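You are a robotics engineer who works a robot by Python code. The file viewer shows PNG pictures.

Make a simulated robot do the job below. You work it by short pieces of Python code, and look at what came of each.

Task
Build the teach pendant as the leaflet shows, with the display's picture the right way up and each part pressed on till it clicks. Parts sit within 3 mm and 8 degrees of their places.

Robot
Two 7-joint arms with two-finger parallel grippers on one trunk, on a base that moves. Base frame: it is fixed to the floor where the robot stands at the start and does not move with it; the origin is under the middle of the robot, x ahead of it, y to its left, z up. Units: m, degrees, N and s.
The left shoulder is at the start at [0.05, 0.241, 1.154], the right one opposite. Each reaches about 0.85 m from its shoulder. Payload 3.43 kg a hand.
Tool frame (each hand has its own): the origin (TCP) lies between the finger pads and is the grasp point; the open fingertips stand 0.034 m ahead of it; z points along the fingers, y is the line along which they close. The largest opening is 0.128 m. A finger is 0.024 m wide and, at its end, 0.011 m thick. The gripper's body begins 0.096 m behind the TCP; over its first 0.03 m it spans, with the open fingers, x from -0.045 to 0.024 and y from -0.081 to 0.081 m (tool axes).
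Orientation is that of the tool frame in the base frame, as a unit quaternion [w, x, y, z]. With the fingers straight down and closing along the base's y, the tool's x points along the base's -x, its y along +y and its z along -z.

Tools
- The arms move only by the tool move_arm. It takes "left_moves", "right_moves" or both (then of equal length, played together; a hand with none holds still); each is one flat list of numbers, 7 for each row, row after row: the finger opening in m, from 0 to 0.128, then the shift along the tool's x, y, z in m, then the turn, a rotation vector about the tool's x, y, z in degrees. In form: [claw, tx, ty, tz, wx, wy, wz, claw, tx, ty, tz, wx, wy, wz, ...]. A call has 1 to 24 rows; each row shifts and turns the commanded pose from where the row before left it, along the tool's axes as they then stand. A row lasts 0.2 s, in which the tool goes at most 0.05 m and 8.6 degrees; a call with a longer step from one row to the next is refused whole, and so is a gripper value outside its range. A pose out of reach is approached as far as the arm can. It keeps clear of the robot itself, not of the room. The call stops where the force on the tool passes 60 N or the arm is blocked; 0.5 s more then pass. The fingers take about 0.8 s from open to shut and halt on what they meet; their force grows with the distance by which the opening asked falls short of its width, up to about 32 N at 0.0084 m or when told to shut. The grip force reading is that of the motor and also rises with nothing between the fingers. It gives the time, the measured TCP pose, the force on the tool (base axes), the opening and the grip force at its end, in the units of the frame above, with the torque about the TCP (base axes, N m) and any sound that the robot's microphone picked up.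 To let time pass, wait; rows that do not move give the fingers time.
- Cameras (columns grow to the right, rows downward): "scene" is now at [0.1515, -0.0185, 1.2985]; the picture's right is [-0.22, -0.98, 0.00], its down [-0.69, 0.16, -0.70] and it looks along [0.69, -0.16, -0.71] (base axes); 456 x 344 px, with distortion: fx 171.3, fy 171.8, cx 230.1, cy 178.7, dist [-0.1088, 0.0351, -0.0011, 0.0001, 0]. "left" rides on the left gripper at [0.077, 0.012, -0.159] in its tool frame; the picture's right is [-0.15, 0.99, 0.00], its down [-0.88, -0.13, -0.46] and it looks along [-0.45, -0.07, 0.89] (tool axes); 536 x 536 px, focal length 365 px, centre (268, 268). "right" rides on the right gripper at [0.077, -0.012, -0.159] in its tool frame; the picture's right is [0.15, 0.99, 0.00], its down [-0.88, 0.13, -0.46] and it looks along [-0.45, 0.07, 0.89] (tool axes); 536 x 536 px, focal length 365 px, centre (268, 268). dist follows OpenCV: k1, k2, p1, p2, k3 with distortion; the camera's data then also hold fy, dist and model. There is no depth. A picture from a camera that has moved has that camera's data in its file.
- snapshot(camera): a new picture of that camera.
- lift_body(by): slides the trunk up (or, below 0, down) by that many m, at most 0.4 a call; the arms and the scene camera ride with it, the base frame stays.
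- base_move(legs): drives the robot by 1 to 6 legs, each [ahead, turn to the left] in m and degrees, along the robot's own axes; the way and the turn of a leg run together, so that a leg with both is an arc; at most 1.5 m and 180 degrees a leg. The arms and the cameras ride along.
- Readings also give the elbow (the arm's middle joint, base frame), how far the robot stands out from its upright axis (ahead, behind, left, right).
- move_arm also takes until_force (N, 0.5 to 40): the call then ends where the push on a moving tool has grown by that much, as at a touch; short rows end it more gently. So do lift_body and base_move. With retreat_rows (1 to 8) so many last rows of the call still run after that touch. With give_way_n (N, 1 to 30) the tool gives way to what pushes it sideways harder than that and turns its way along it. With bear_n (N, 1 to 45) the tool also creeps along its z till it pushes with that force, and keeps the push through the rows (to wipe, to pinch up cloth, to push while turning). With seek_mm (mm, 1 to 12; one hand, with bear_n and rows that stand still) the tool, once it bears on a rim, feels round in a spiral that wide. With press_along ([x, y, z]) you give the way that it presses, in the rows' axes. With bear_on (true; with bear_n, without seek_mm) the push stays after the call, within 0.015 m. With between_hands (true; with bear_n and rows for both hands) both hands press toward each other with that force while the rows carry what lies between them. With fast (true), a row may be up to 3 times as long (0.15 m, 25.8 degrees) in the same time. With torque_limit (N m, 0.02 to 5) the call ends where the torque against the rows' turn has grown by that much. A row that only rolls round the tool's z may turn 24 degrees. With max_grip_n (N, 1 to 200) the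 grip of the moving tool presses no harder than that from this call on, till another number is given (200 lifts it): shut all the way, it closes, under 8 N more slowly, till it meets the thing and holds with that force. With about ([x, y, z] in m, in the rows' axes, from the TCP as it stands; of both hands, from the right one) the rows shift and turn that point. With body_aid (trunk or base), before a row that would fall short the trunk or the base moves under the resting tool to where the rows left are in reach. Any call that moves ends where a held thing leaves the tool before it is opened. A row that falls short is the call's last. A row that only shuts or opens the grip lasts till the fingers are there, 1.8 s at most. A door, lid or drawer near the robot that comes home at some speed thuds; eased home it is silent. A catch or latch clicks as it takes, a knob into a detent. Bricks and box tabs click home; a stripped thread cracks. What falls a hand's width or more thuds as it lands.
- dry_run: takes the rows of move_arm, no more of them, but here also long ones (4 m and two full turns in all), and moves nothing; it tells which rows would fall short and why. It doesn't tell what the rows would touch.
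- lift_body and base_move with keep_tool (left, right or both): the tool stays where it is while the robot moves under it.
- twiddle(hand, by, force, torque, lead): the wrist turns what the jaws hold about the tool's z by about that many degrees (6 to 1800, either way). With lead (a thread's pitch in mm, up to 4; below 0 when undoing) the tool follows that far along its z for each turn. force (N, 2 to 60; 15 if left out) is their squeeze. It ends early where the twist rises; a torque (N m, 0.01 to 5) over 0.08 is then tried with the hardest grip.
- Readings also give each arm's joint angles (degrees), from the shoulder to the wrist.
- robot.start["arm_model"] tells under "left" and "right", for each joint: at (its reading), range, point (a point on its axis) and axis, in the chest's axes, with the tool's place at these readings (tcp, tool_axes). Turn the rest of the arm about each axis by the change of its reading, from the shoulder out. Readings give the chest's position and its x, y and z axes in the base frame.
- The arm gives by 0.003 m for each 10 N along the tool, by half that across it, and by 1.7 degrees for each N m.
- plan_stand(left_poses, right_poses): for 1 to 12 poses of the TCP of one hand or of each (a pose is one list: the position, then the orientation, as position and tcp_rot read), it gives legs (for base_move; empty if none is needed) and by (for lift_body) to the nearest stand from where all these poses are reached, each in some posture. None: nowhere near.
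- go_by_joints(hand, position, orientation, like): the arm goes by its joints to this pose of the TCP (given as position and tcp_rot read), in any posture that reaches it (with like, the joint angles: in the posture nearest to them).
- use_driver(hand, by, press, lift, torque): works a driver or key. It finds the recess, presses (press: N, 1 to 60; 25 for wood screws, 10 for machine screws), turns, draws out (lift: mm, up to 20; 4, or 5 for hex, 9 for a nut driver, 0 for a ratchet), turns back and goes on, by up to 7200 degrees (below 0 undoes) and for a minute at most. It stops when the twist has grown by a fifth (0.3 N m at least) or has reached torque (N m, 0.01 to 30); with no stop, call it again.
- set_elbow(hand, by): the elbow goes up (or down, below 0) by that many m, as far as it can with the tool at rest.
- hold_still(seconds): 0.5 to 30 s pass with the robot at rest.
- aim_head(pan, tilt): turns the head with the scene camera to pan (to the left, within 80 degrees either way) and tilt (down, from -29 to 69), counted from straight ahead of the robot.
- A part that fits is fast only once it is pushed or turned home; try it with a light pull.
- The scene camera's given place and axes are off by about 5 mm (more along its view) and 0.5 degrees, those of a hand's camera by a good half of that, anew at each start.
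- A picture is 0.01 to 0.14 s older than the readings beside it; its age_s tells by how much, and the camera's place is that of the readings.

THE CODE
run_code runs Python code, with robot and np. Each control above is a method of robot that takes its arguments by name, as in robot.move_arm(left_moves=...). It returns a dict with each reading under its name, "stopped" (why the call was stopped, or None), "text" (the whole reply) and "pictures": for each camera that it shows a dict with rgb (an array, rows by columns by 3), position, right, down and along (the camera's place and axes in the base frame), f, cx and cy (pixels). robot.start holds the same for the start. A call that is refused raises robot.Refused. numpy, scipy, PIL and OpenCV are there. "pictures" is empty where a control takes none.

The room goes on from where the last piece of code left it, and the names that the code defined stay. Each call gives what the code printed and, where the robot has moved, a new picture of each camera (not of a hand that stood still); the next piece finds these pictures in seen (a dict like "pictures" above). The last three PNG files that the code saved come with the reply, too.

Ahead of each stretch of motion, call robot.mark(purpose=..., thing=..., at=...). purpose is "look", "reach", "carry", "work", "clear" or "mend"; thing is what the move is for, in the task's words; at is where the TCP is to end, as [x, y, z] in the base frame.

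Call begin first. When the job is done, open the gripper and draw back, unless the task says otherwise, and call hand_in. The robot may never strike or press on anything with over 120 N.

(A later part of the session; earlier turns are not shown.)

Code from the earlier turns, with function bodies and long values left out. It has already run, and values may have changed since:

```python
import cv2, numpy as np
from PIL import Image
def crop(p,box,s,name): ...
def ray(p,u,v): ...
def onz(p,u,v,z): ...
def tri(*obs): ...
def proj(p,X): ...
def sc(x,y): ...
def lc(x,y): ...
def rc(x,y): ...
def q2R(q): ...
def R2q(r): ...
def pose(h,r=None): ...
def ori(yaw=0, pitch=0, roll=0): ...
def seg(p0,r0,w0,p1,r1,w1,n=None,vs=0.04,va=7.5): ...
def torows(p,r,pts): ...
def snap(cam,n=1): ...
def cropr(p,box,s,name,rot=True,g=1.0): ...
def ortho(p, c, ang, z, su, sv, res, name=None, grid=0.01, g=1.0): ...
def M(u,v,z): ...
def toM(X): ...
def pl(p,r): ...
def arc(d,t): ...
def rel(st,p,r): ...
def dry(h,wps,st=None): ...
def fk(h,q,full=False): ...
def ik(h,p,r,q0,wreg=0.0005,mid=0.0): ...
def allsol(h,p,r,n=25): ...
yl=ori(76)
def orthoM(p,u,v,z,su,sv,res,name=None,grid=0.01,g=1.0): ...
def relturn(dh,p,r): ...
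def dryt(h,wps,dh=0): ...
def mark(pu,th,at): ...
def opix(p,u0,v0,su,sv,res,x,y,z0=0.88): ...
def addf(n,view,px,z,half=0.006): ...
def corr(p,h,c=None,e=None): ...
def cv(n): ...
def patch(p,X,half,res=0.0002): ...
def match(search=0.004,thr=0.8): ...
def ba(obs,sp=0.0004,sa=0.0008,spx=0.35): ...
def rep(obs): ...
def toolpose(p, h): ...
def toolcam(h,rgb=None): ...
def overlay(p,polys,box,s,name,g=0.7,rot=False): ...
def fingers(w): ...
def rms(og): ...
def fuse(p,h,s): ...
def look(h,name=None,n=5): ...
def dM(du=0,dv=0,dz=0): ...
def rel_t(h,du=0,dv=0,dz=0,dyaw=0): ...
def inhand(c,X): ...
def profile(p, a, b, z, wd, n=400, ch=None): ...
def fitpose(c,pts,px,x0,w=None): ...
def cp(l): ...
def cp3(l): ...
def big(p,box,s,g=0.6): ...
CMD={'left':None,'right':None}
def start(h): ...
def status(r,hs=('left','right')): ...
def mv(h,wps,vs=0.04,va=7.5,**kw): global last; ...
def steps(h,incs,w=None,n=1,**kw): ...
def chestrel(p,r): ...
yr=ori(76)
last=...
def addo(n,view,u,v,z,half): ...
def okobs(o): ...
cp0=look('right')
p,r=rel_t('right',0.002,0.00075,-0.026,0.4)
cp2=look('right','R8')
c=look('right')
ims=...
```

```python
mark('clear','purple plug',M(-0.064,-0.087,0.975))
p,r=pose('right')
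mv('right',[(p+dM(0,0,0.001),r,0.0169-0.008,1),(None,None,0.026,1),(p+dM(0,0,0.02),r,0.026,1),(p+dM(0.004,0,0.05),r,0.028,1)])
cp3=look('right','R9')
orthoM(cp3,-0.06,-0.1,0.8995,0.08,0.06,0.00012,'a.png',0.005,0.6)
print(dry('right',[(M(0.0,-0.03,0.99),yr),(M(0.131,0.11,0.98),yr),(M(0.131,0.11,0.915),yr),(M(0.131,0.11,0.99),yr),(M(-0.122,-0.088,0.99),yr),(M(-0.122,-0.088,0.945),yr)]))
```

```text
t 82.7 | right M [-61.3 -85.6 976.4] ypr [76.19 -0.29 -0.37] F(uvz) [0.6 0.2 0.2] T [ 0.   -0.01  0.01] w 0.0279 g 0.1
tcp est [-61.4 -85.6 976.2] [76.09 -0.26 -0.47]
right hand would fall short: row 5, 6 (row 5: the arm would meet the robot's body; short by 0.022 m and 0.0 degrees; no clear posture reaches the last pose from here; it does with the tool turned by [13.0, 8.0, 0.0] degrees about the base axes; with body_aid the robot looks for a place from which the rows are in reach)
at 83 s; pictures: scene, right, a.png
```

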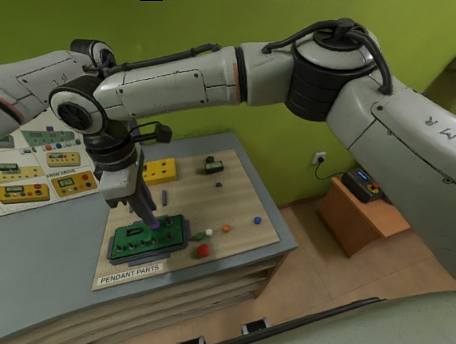

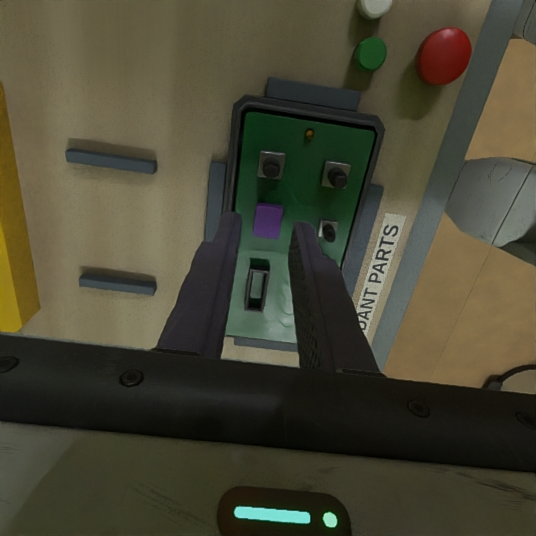

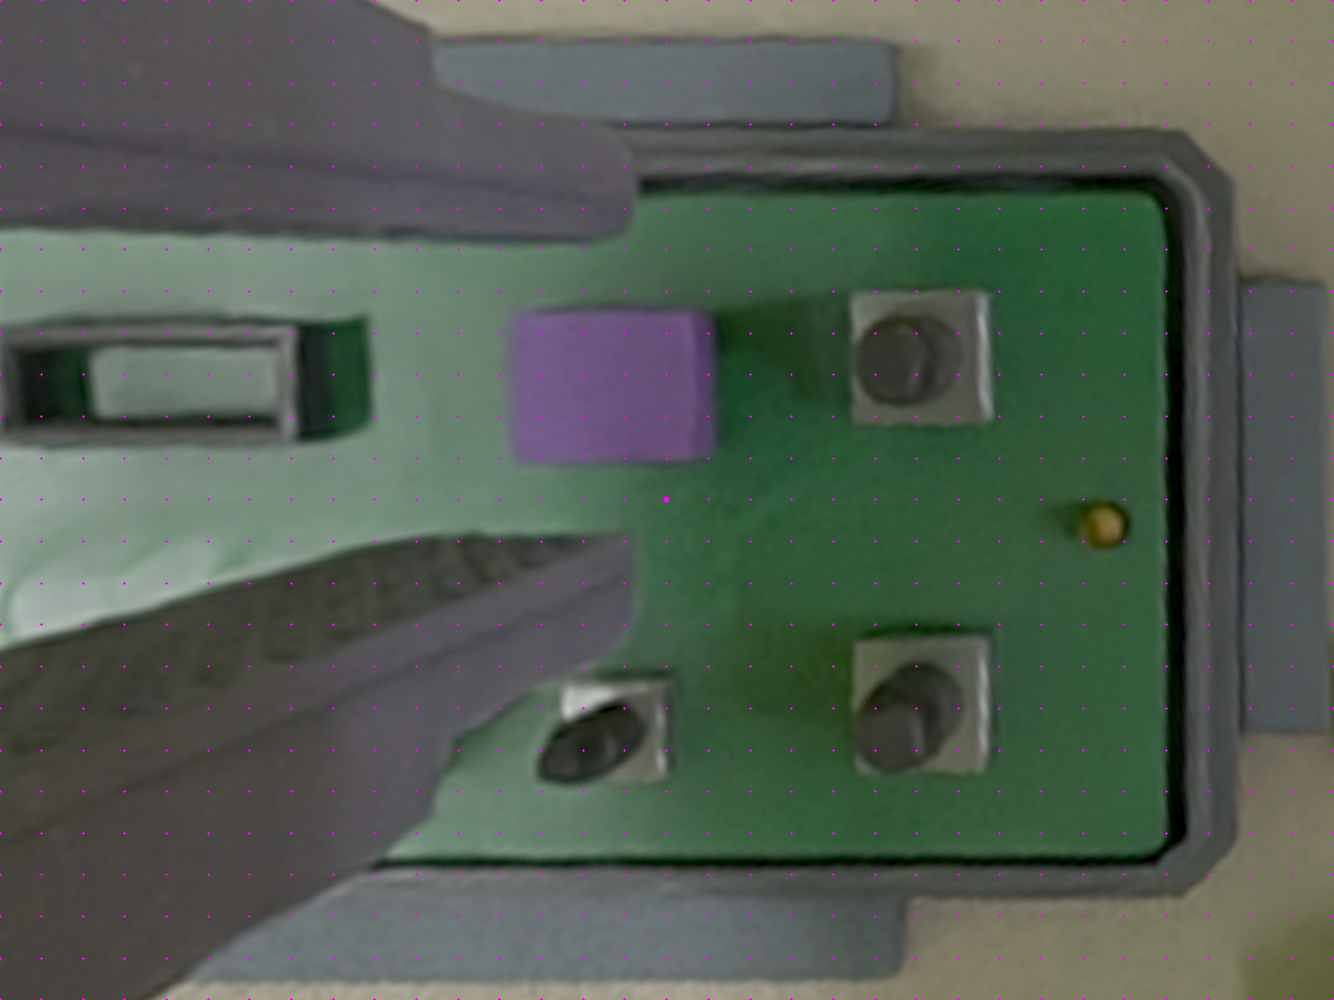

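```python
mark('reach','display',M(0.131,0.105,0.98))
mv('right',[(M(-0.03,-0.06,0.988),yr,0.032,1),(M(0.131,0.105,0.98),yr,0.055,6)])
cd0=look('right','R10')
mark('reach','yellow cover',M(-0.097,0.1443,0.914))
mv('left',[(M(-0.097,0.1443,0.95),yl,0.122,2),(M(-0.097,0.1443,0.9135),yl,0.120,3)])
c=look('left','L12')
orthoM(c,-0.097,0.144,0.8955,0.11,0.085,0.00018,'a.png',0.01,0.8);
```

```text
t 84.6 | right M [133.8 102.6 978.9] ypr [75.71  0.02  0.16] F(uvz) [-0.3  0.2  0.1] T [-0.01  0.03 -0.02] w 0.0551 g 0.0
tcp est [133.2 101.9 978.4] [75.73  0.05  0.22]
t 86.3 | left M [-95.5 144.1 913. ] ypr [75.78  0.    0.  ] F(uvz) [-0.  -0.4  0.8] T [-0.01 -0.01  0.03] w 0.1208 g 0.1
tcp est [-96.3 143.9 913.4] [75.83 -0.05 -0.01]
at 86 s; pictures: scene, right, left, a.png
```

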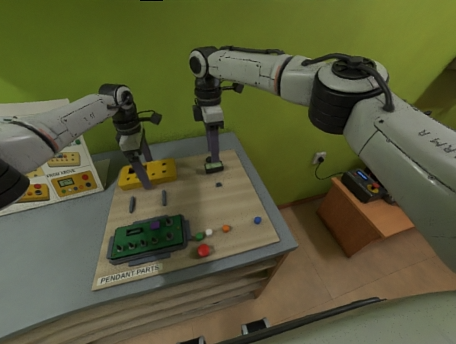

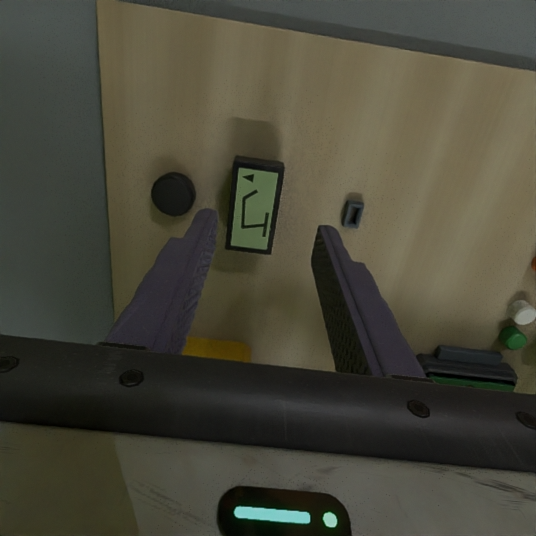

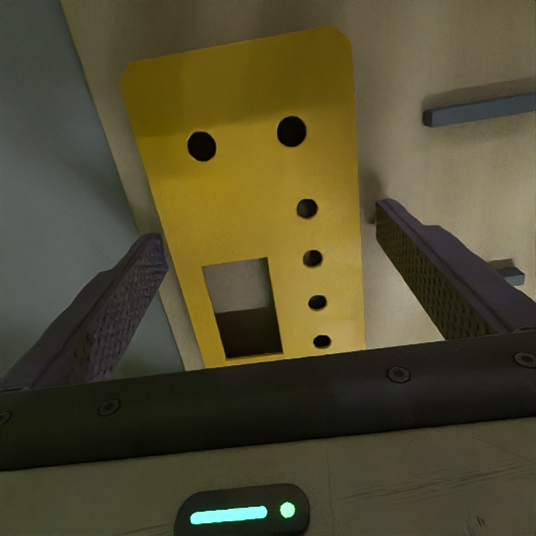

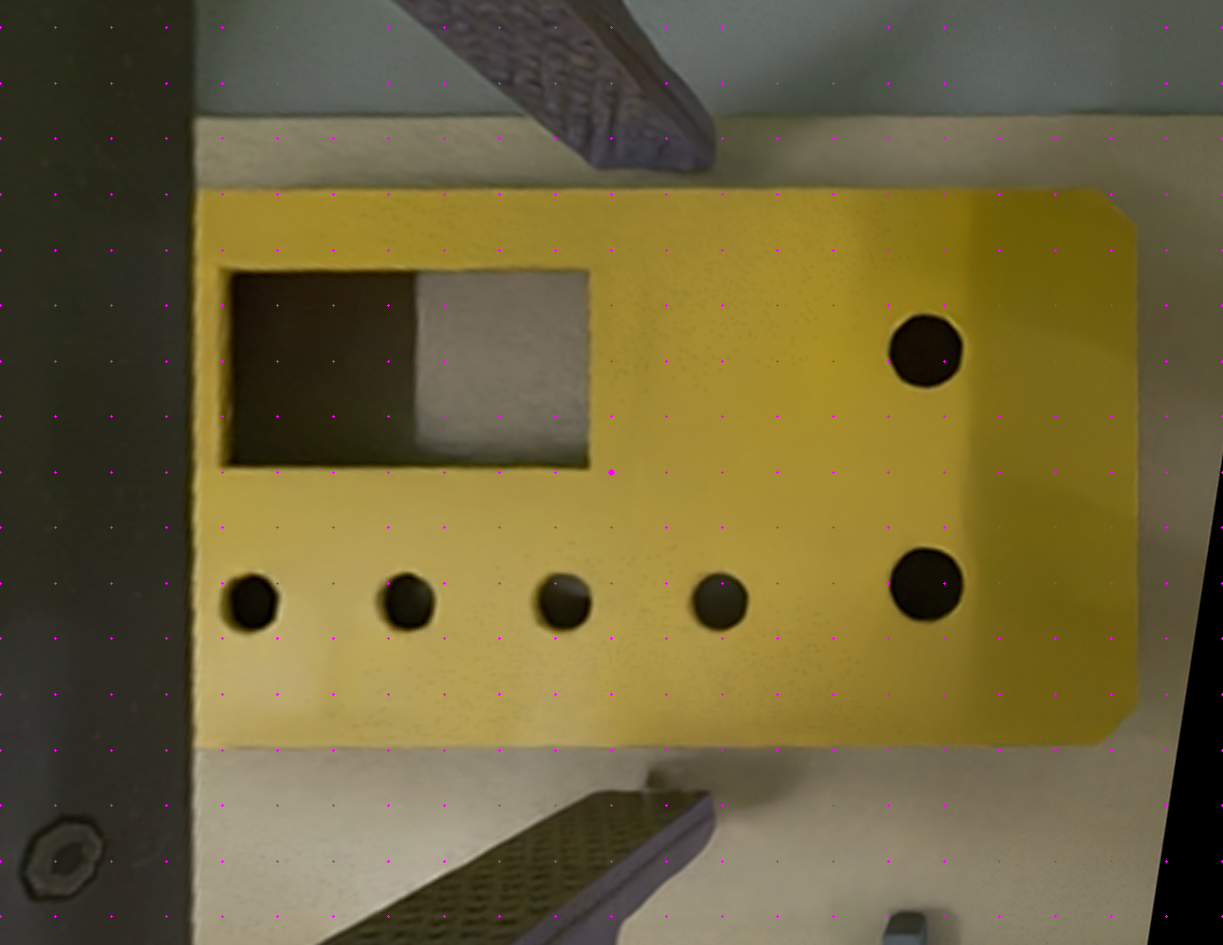

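```python
p,r=rel_t('left',-0.0003,0.0008,0,0.1)
mv('left',[(p,r,0.110,1),(None,None,0.086,1)])
cc0=look('left')
assert 0.095<last['left_width']<0.102
ims=[orthoM(cc0,-0.097,0.144,0.8955,0.11,0.06,0.00018,None,0.01,0.8)]
mark('carry','yellow cover',M(-0.086,-0.106,0.95))
mv('left',[(M(-0.0965,0.144,0.935),yl,None,2),(M(-0.096,0.125,0.965),yl,None,1),(M(-0.094,0.085,0.98),yl,None,1),(M(-0.087,-0.075,0.982),yl,None,4),(M(-0.0862,-0.1058,0.972),yl,None,2)])
cc2=look('left','L13')
ims.append(orthoM(cc2,-0.087,-0.106,0.8955+cc2['tcp'][2]-cc0['tcp'][2],0.11,0.06,0.00018,None,0.01,0.7))
Image.fromarray(np.vstack(ims)).save('a.png')
orthoM(cc2,-0.087,-0.106,0.898,0.13,0.09,0.0002,'b.png',0.01,0.5);
```

```text
t 87.0 | left M [-97.  144.2 912.9] ypr [76.35  0.    0.  ] F(uvz) [-0.6  0.2  0.3] T [-0.04  0.01  0.02] w 0.0994 g 32.6
tcp est [-97.1 144.3 913.2] [76.31 -0.05  0.02]
t 89.5 | left M [ -91.  -106.6  970.3] ypr [75.78  0.    0.  ] F(uvz) [ 0.  -0.2 -0.8] T [-0.03  0.   -0.02] w 0.0994 g 32.6
tcp est [ -90.4 -106.4  971.1] [75.78 -0.01 -0.05]
at 89 s; pictures: scene, left, a.png, b.png
```

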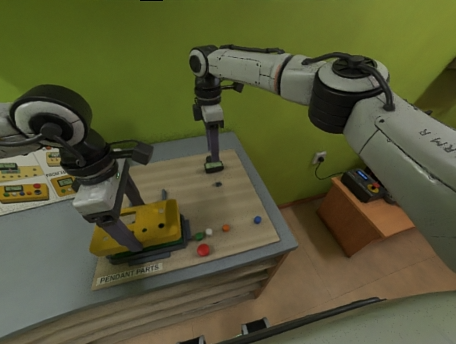

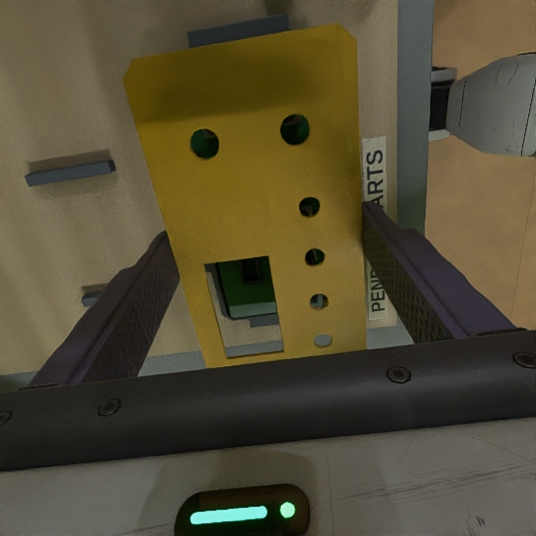

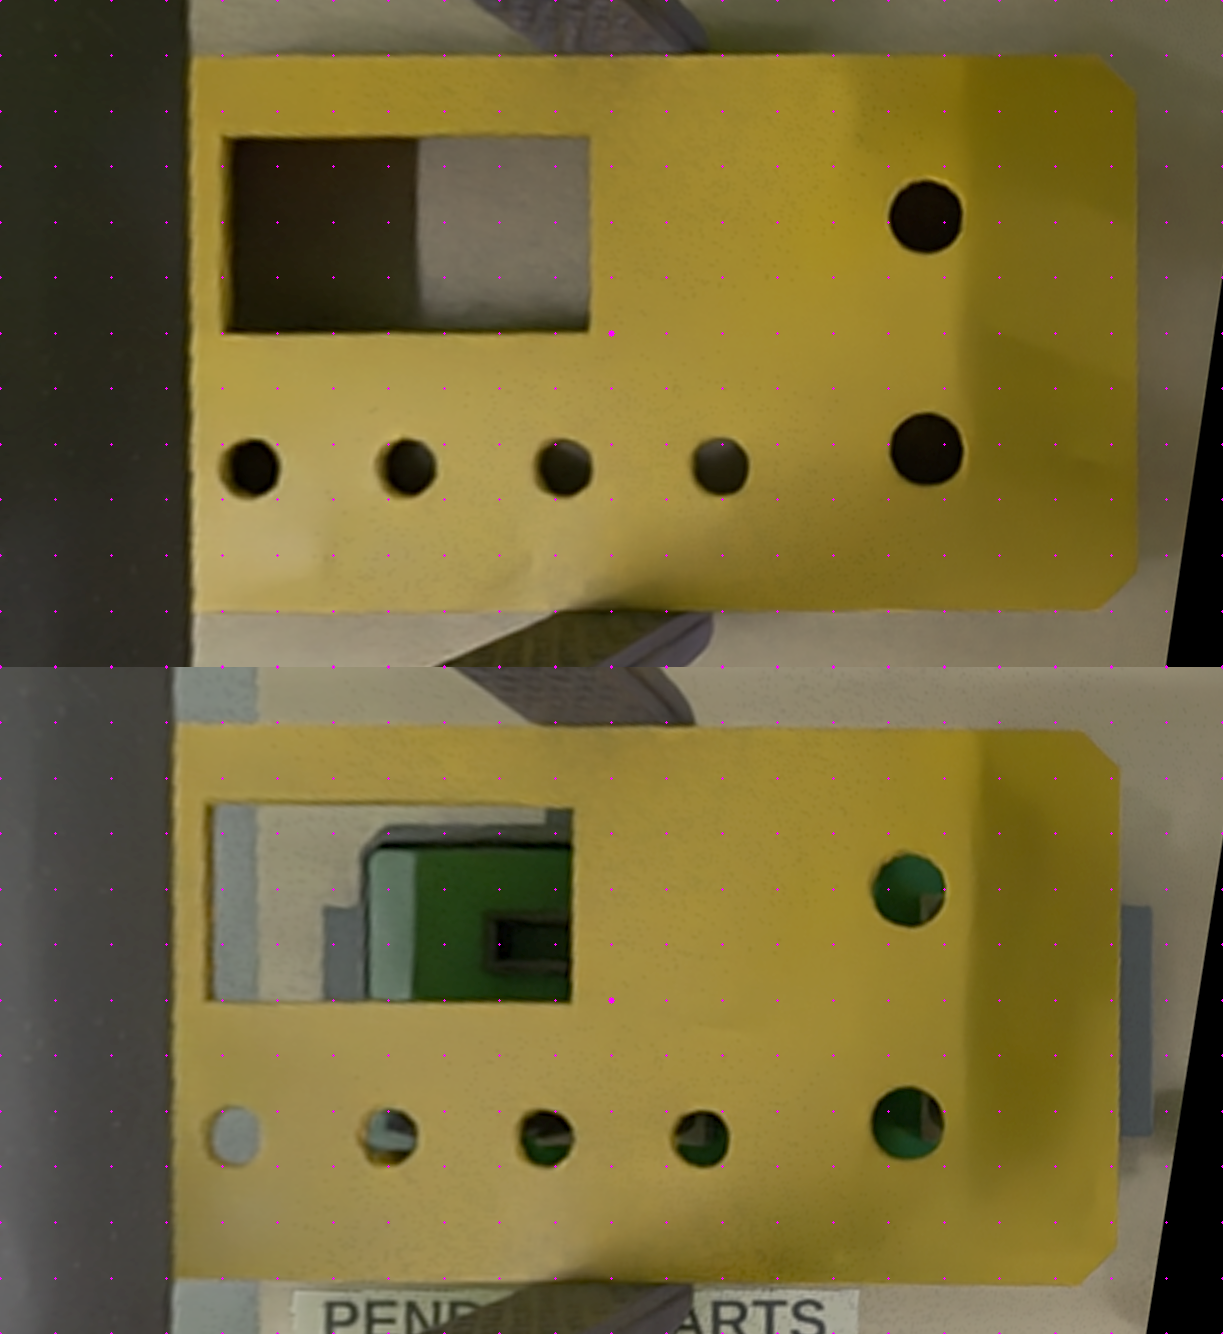

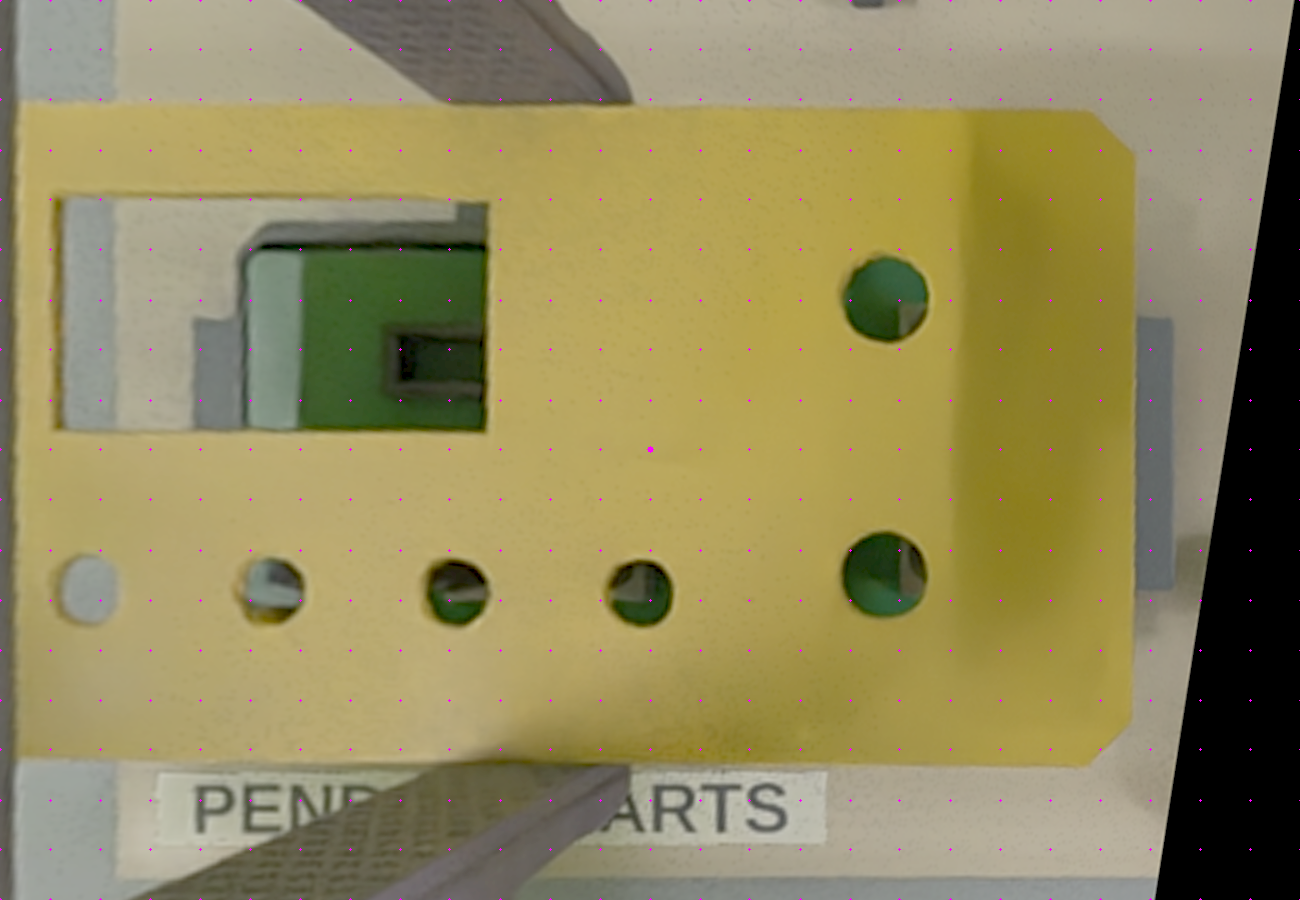

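```python
p,r=rel_t('left',0.0036,0.0005,-0.028,0.38)
mv('left',[(p+dM(0,0,0.014),r,None,1),(p,r,None,2)])
cc3=look('left','L14')
ims=[orthoM(cc3,-0.087,-0.106,0.8955+cc3['tcp'][2]-cc0['tcp'][2],0.11,0.06,0.00018,None,0.01,0.55),orthoM(cc3,-0.087,-0.106,0.898,0.11,0.06,0.00018,None,0.01,0.5)]
Image.fromarray(np.vstack(ims)).save('a.png')
```

```text
t 90.4 | left M [ -87.4 -104.1  942.3] ypr [76.35 -0.07  0.09] F(uvz) [ 0.3 -0.1  0. ] T [-0.01 -0.01 -0.01] w 0.0994 g 32.4
tcp est [ -86.9 -104.7  942.9] [76.27 -0.06  0.13]
at 90 s; pictures: scene, left, a.png
```

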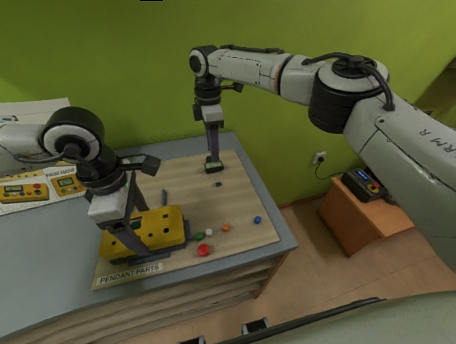

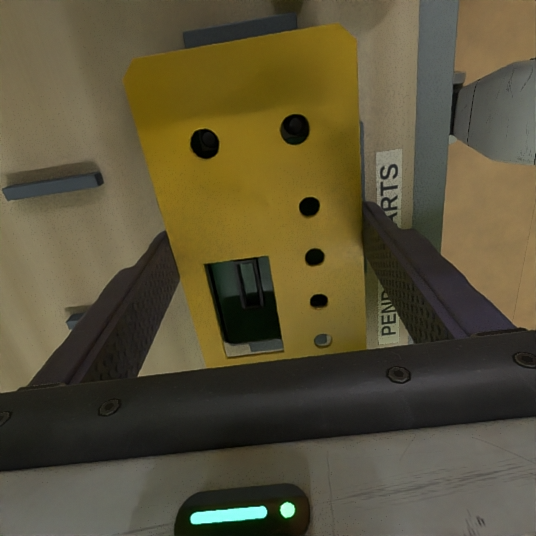

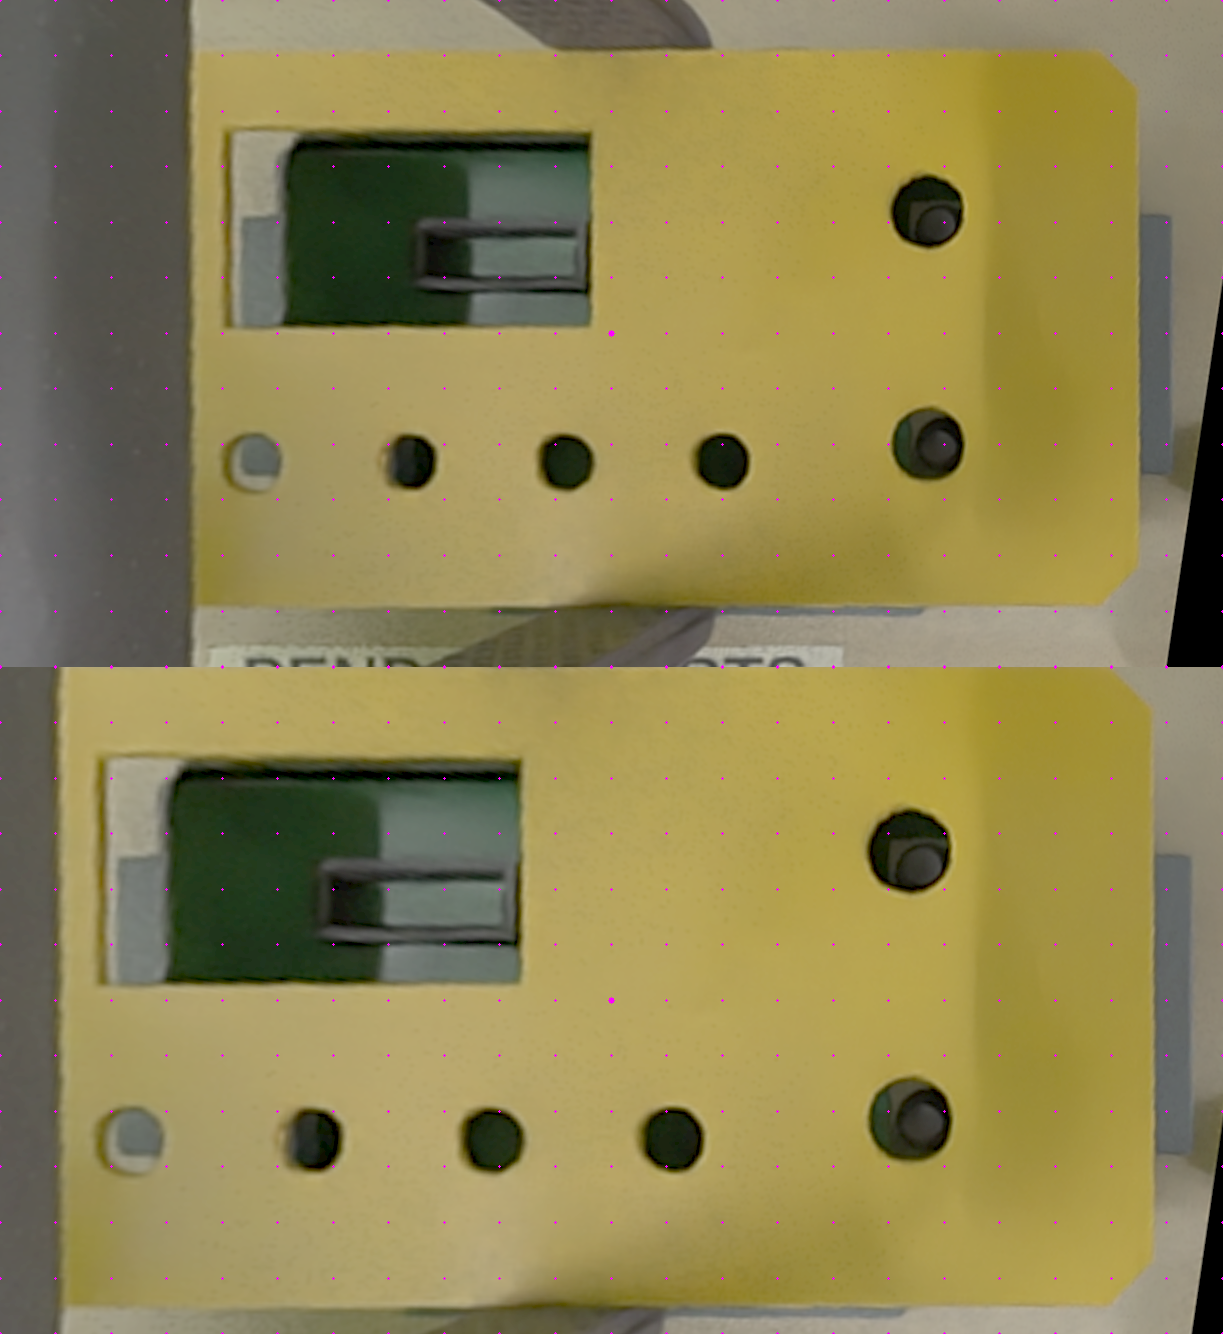

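```python
mark('work','yellow cover',M(-0.086,-0.106,0.925))
p,r=rel_t('left',0.0008,-0.0016,-0.003,-0.15)
mv('left',[(p,r,None,1),(p+dM(0,0,-0.017),r,None,7)],until_force=6)
c=look('left')
orthoM(c,-0.087,-0.106,0.8955+c['tcp'][2]-cc0['tcp'][2],0.11,0.07,0.00018,'a.png',0.01,0.55);
```

```text
t 92.6 | left M [ -84.4 -105.8  930. ] ypr [76.35 -0.55  0.15] F(uvz) [-1.1  0.4  0.5] T [ 0.03  0.13 -0.01] w 0.0994 g 31.8
   >> stopped in row 8 (left hand): the force on the tool changed by as much as was asked; the commanded pose now lies on the row's line, as far along as the tool got
tcp est [ -83.6 -105.5  930.1] [76.32 -0.51  0.16]
at 93 s; pictures: scene, left, a.png
```

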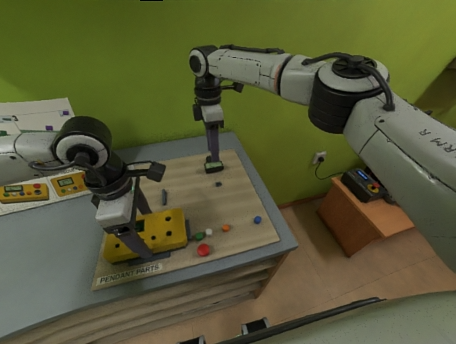

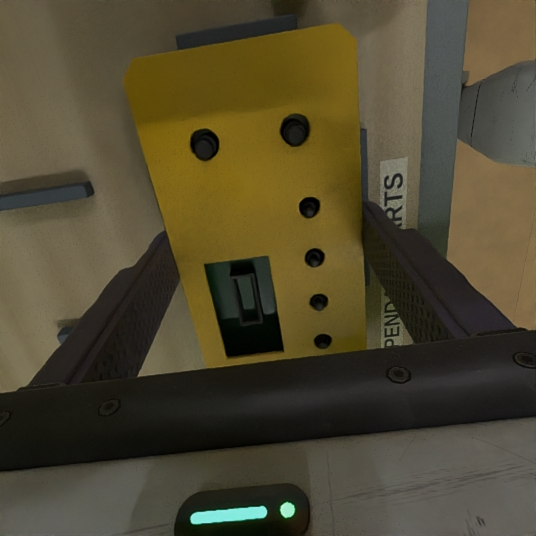

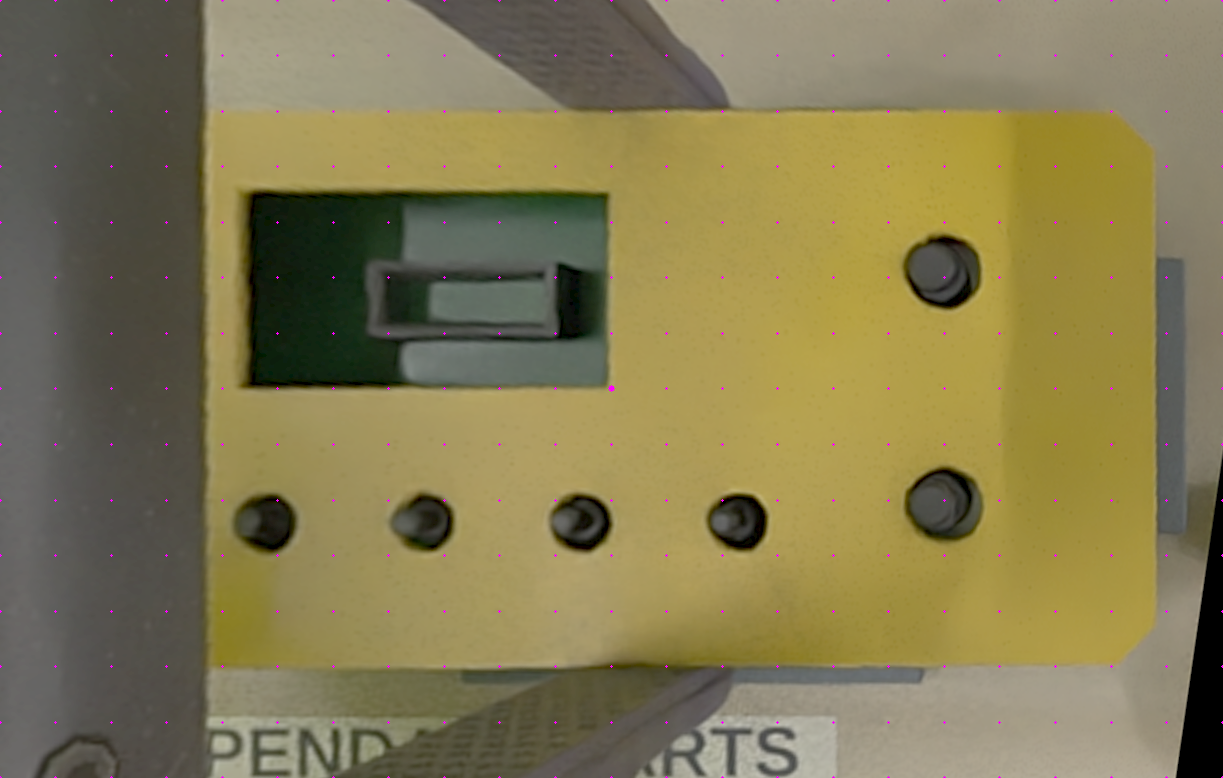

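```python
p,r=rel_t('left',-0.0012,0,0.0003)
r=ori(76.2,0.0)
mv('left',[(p,r,None,2),(p+dM(0,0,-0.008),r,None,5)],until_force=7)
c=look('left')
orthoM(c,-0.087,-0.106,0.8955+c['tcp'][2]-cc0['tcp'][2],0.11,0.07,0.00018,'a.png',0.01,0.55);
```

```text
t 94.3 | left M [ -86.3 -105.1  928.8] ypr [76.1   0.05 -0.25] F(uvz) [-0.1  0.1  0.8] T [0.01 0.18 0.04] w 0.0994 g 31.8
   >> stopped in row 6 (left hand): the force on the tool changed by as much as was asked; the commanded pose now lies on the row's line, as far along as the tool got
tcp est [ -86.4 -105.5  927.8] [76.09  0.12 -0.23]
at 94 s; pictures: scene, a.png
```

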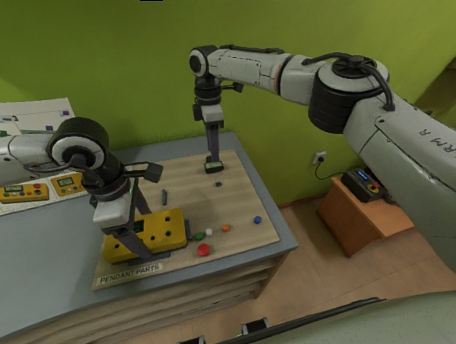

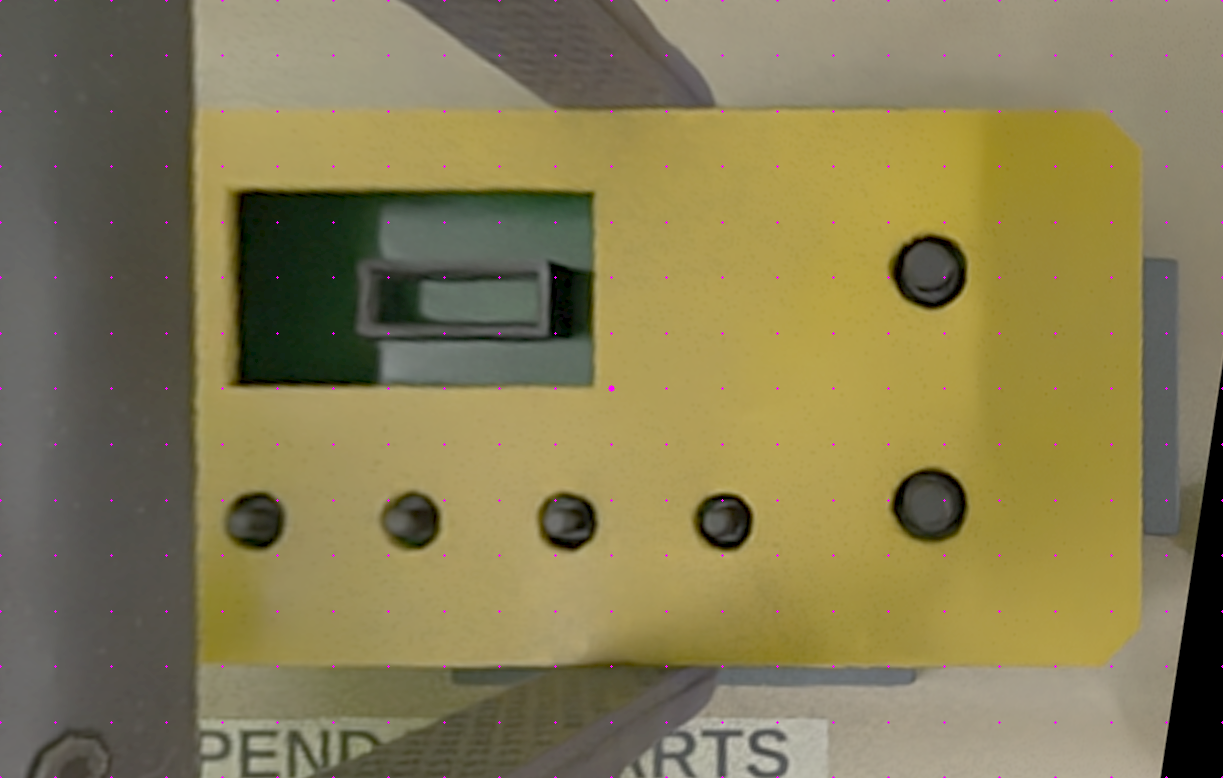

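```python
steps('left',[(0,0,-14,8)],until_force=28)
c=look('left')
orthoM(c,-0.087,-0.106,0.8955+c['tcp'][2]-cc0['tcp'][2],0.11,0.07,0.00018,'a.png',0.01,0.55);
```

```text
t 96.1 | left M [ -84.8 -105.   925. ] ypr [76.19  0.    0.  ] F(uvz) [-6.   0.1 20.4] T [-0.24  0.12  0.16] w 0.0994 g 32.2
   >> heard: snap
tcp est [ -85.9 -105.6  925.3] [76.12  0.01 -0.  ]
at 96 s; pictures: scene, left, a.png
```

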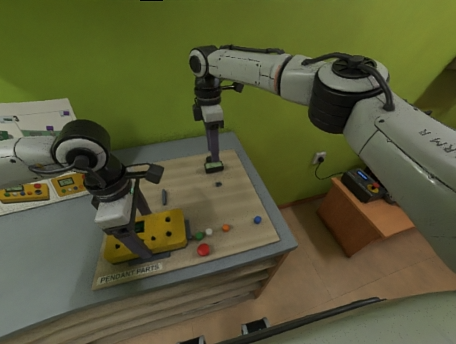

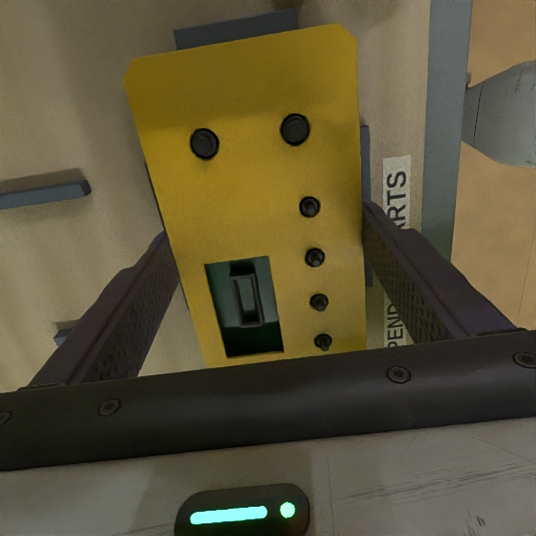

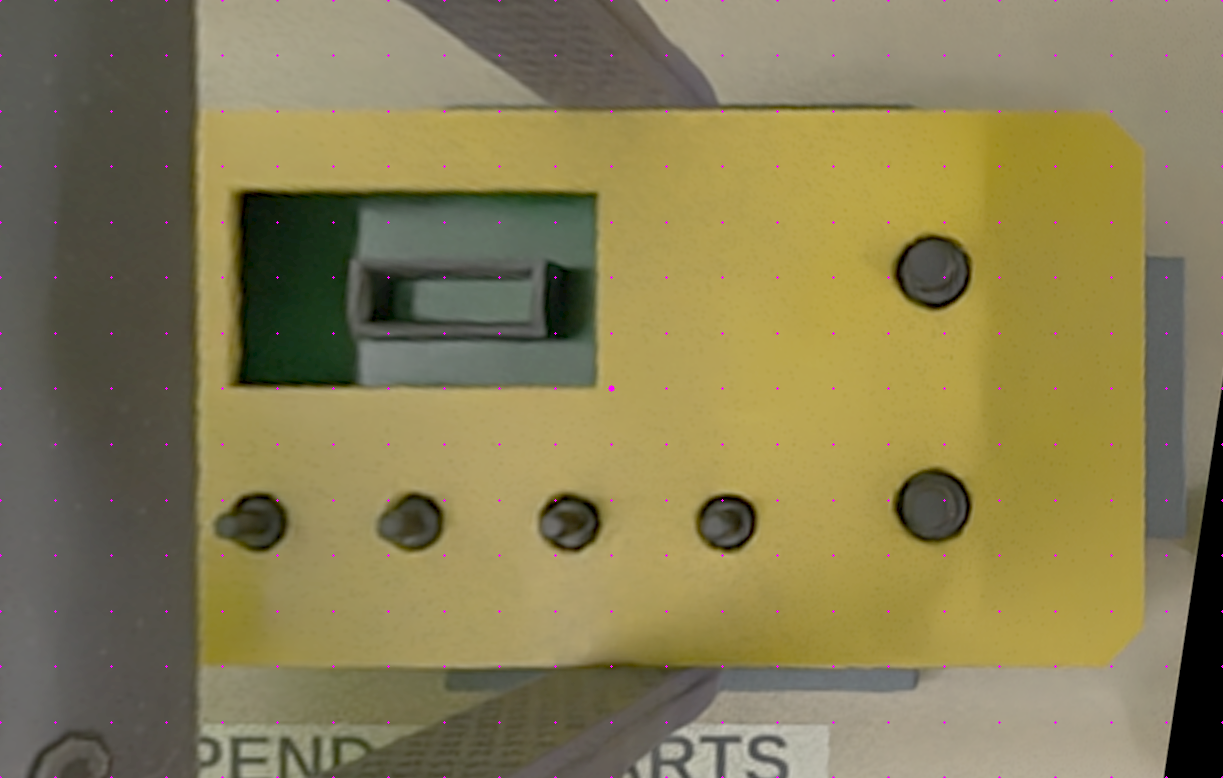

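```python
print(toM(CMD['left'][0]))
pm,rm=pose('left')
mv('left',[(pm+dM(-0.0007,0,0),rm,None,2)])
c1=look('left')
steps('left',[(0,0,2.5,2)],until_force=6)
c2=look('left')
Image.fromarray(np.hstack([big(c1,(130,0,400,370),3,0.5),big(c2,(130,0,400,370),3,0.5)])).save('a.png')
```

```text
[-0.0863 -0.1051  0.9148]
t 96.8 | left M [ -84.7 -105.3  925.2] ypr [76.19  0.07 -0.09] F(uvz) [-2.1  2.7 -4.2] T [-0.04  0.27  0.24] w 0.0994 g 32.3
tcp est [ -85.8 -105.8  925.4] [76.15  0.05 -0.08]
t 97.5 | left M [ -86.8 -105.8  926.8] ypr [76.03 -0.18 -0.14] F(uvz) [-3.1  1.3 -6.7] T [0.05 0.33 0.18] w 0.0994 g 32.8
tcp est [ -86.7 -106.3  926.4] [76.12 -0.2  -0.08]
at 98 s; pictures: scene, a.png
```

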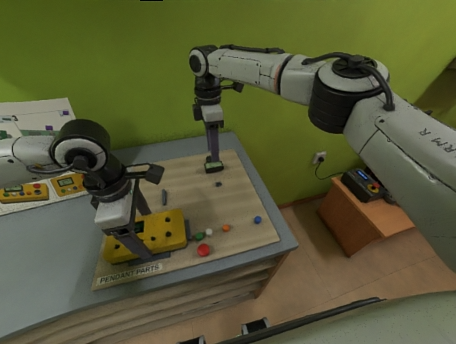

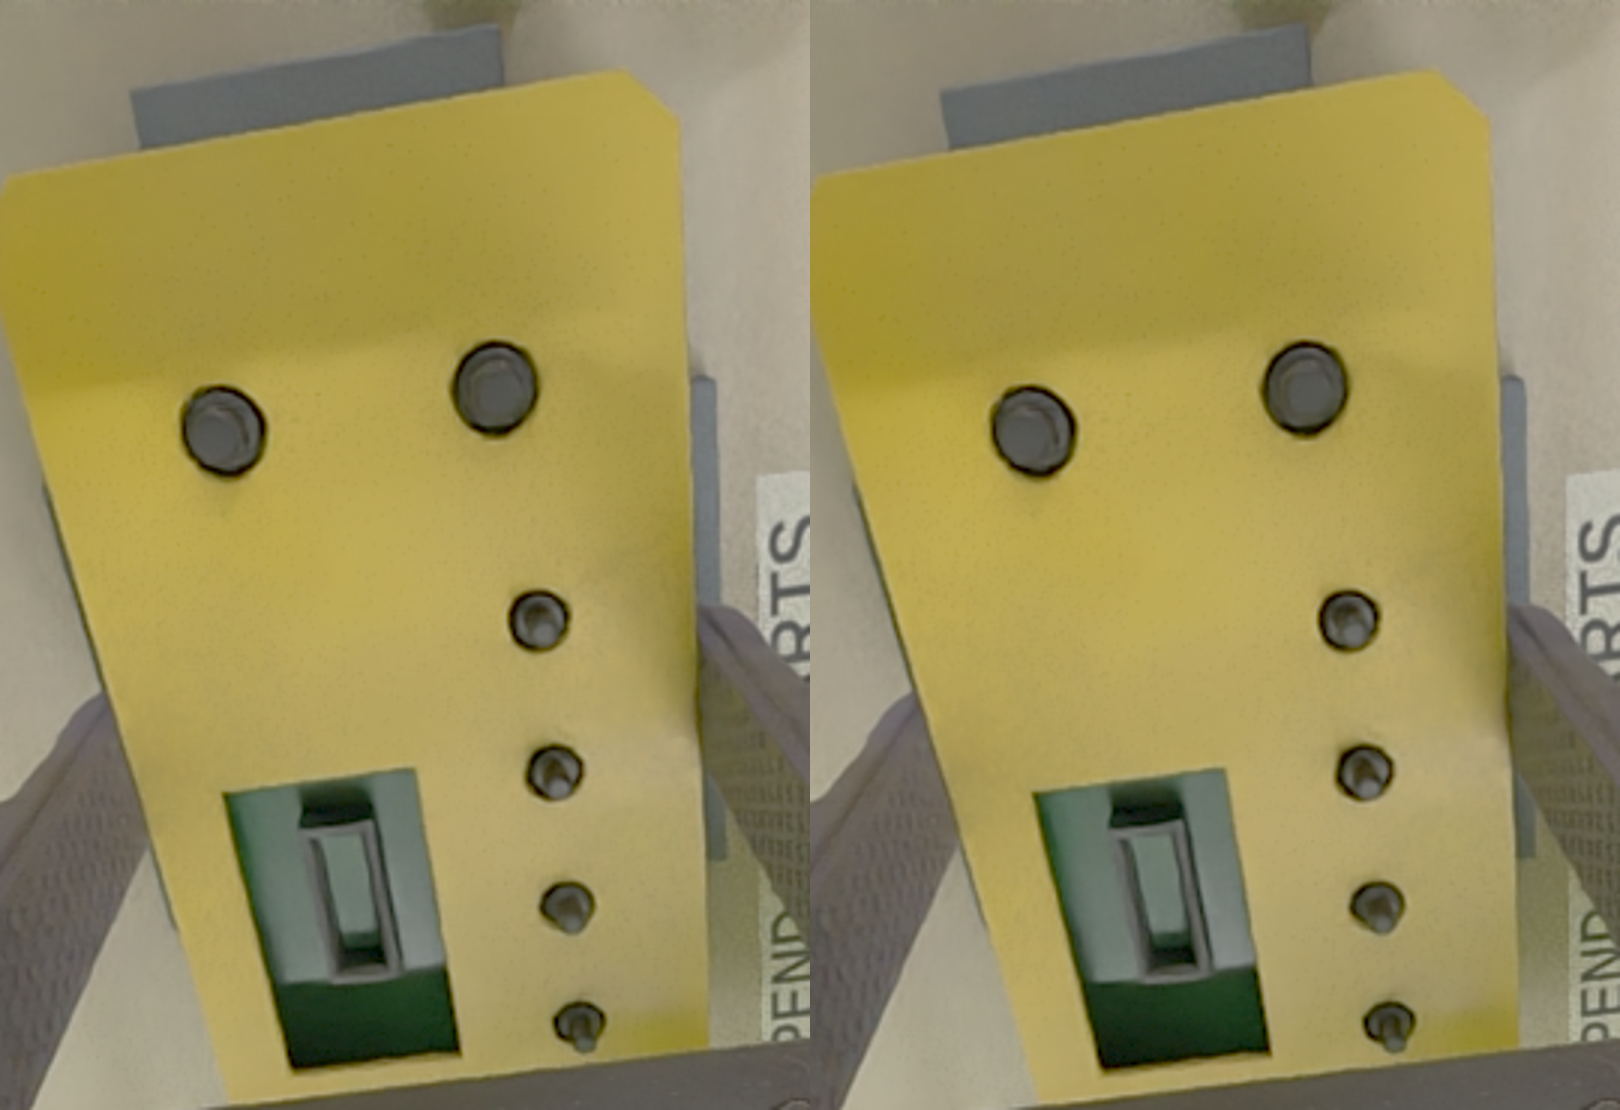

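```python
mark('clear','yellow cover',M(-0.086,-0.106,0.985))
steps('left',[(0,0,-4.5,1)])
mv('left',[(None,None,0.120,1)])
assert last['left_width']>0.115
CMD['left']=None
mv('left',[(M(-0.086,-0.106,0.95),yl,0.122,1),(M(-0.086,-0.106,0.985),yl,0.122,1)])
cc4=look('left','L15')
orthoM(cc4,-0.087,-0.106,0.9075,0.11,0.07,0.00018,'a.png',0.01,0.7)
```

```text
t 97.9 | left M [ -87.1 -105.9  926.4] ypr [76.1   0.23 -0.11] F(uvz) [-3.1  0.1  2.3] T [0.08 0.04 0.18] w 0.0994 g 32.3
t 99.1 | left M [ -87.9 -103.8  926. ] ypr [76.1   0.16 -0.02] F(uvz) [-0.4  0.9 -0.6] T [-0.01 -0.    0.01] w 0.1207 g 0.0
t 100.1 | left M [ -84.  -105.4  982.7] ypr [75.62  0.25  0.05] F(uvz) [ 0.5  0.4 -0.9] T [ 0.01 -0.02  0.  ] w 0.1215 g 0.0
tcp est [ -83.5 -106.2  982.5] [75.59  0.28 -0.05]
at 100 s; pictures: scene, left, a.png
```

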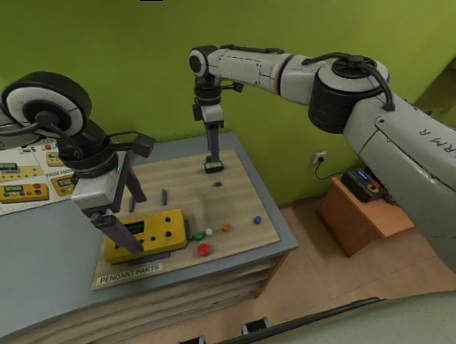

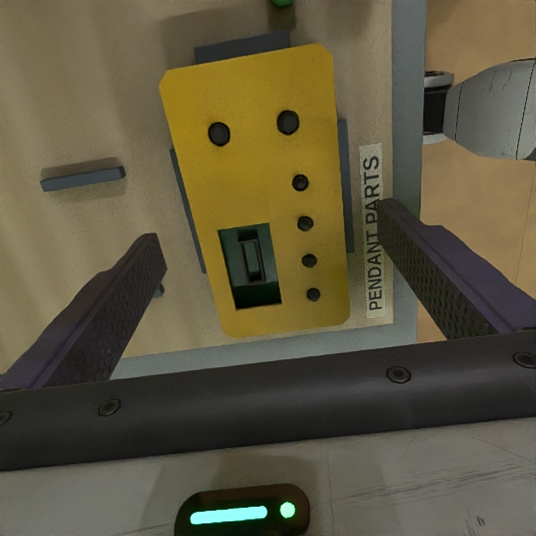

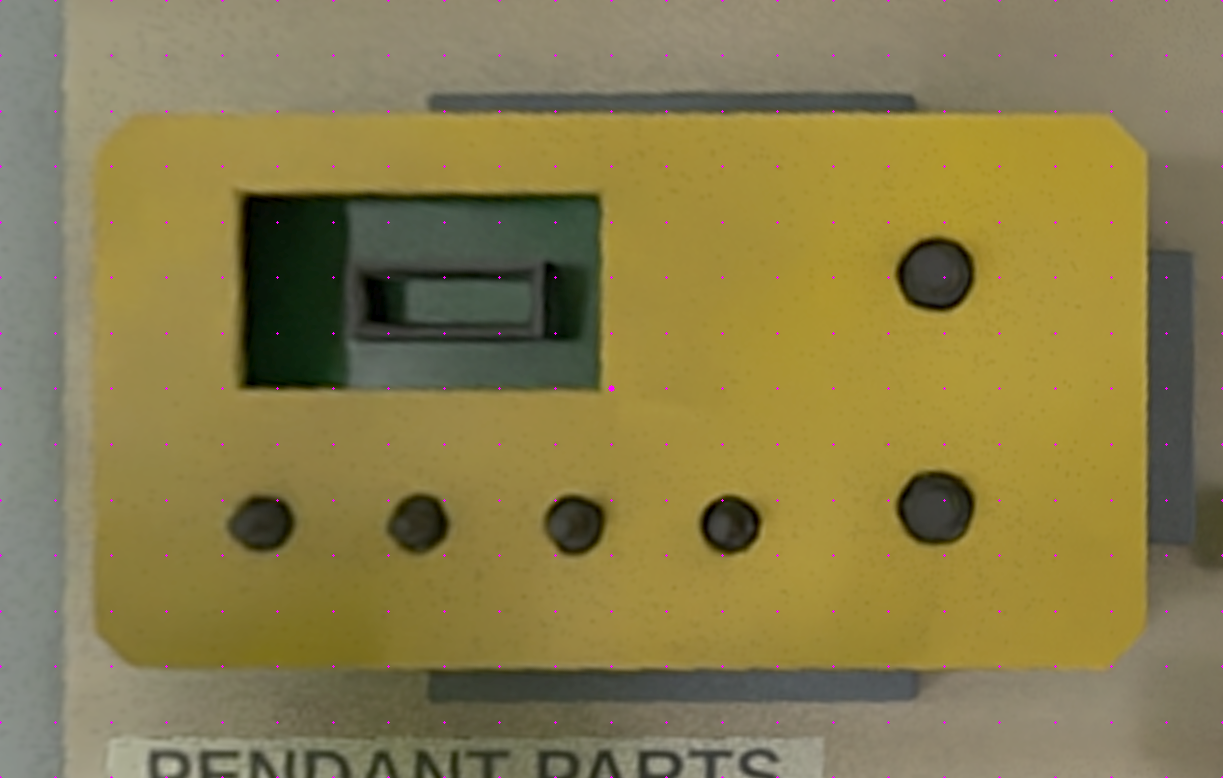

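```python
park=(M(-0.25,-0.13,1.05),ori(60))
def dry2(wps,dh):
    p,r=pose('right');rr=torows(p,r,[relturn(dh,*w)+(0.05,) for w in wps])
    p,r=pose('left');lr=torows(p,r,[park+(0.12,)]*len(wps))
    return robot.dry_run(left_moves=lr,right_moves=rr)['text']
wr=[(M(0.131,0.11,0.98),yr),(M(0.131,0.11,0.915),yr),(M(0.131,0.11,0.99),yr),(M(-0.121,-0.088,0.99),yr),(M(-0.121,-0.088,0.94),yr),(M(0.04,-0.133,0.98),yr),(M(0.04,-0.133,0.907),yr),(M(-0.149,-0.13,0.98),yr),(M(-0.149,-0.13,0.945),yr),(M(-0.121,-0.13,0.945),yr),(M(-0.093,-0.13,0.945),yr),(M(0.207,-0.13,0.907),yr),(M(0.046,-0.176,0.907),yr),(M(0.132,0.16,0.97),yr),(M(0.132,0.16,0.908),yr)]
for dh in (0,6,9,12,15): print(dh,dry2(wr,dh))
```

```text
0 right hand would fall short: row 4, 5, 8, 9, 14, 15 (row 4: the arm would meet the robot's body; short by 0.027 m and 0.0 degrees; no clear posture reaches the last pose from here; it does with the base 0.1 m ahead and 0.0 to the left; it does with the tool turned by [-7.0, -29.0, 0.0] degrees about the base axes; with body_aid the robot looks for a place from which the rows are in reach)
6 right hand would fall short: row 14 (row 14: the arm is stretched; short by 0.003 m and 0.0 degrees; another posture of the arm reaches the last pose; with body_aid the robot looks for a place from which the rows are in reach)
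9 every row is in reach
12 every row is in reach
15 every row is in reach
at 100 s; pictures: scene
```

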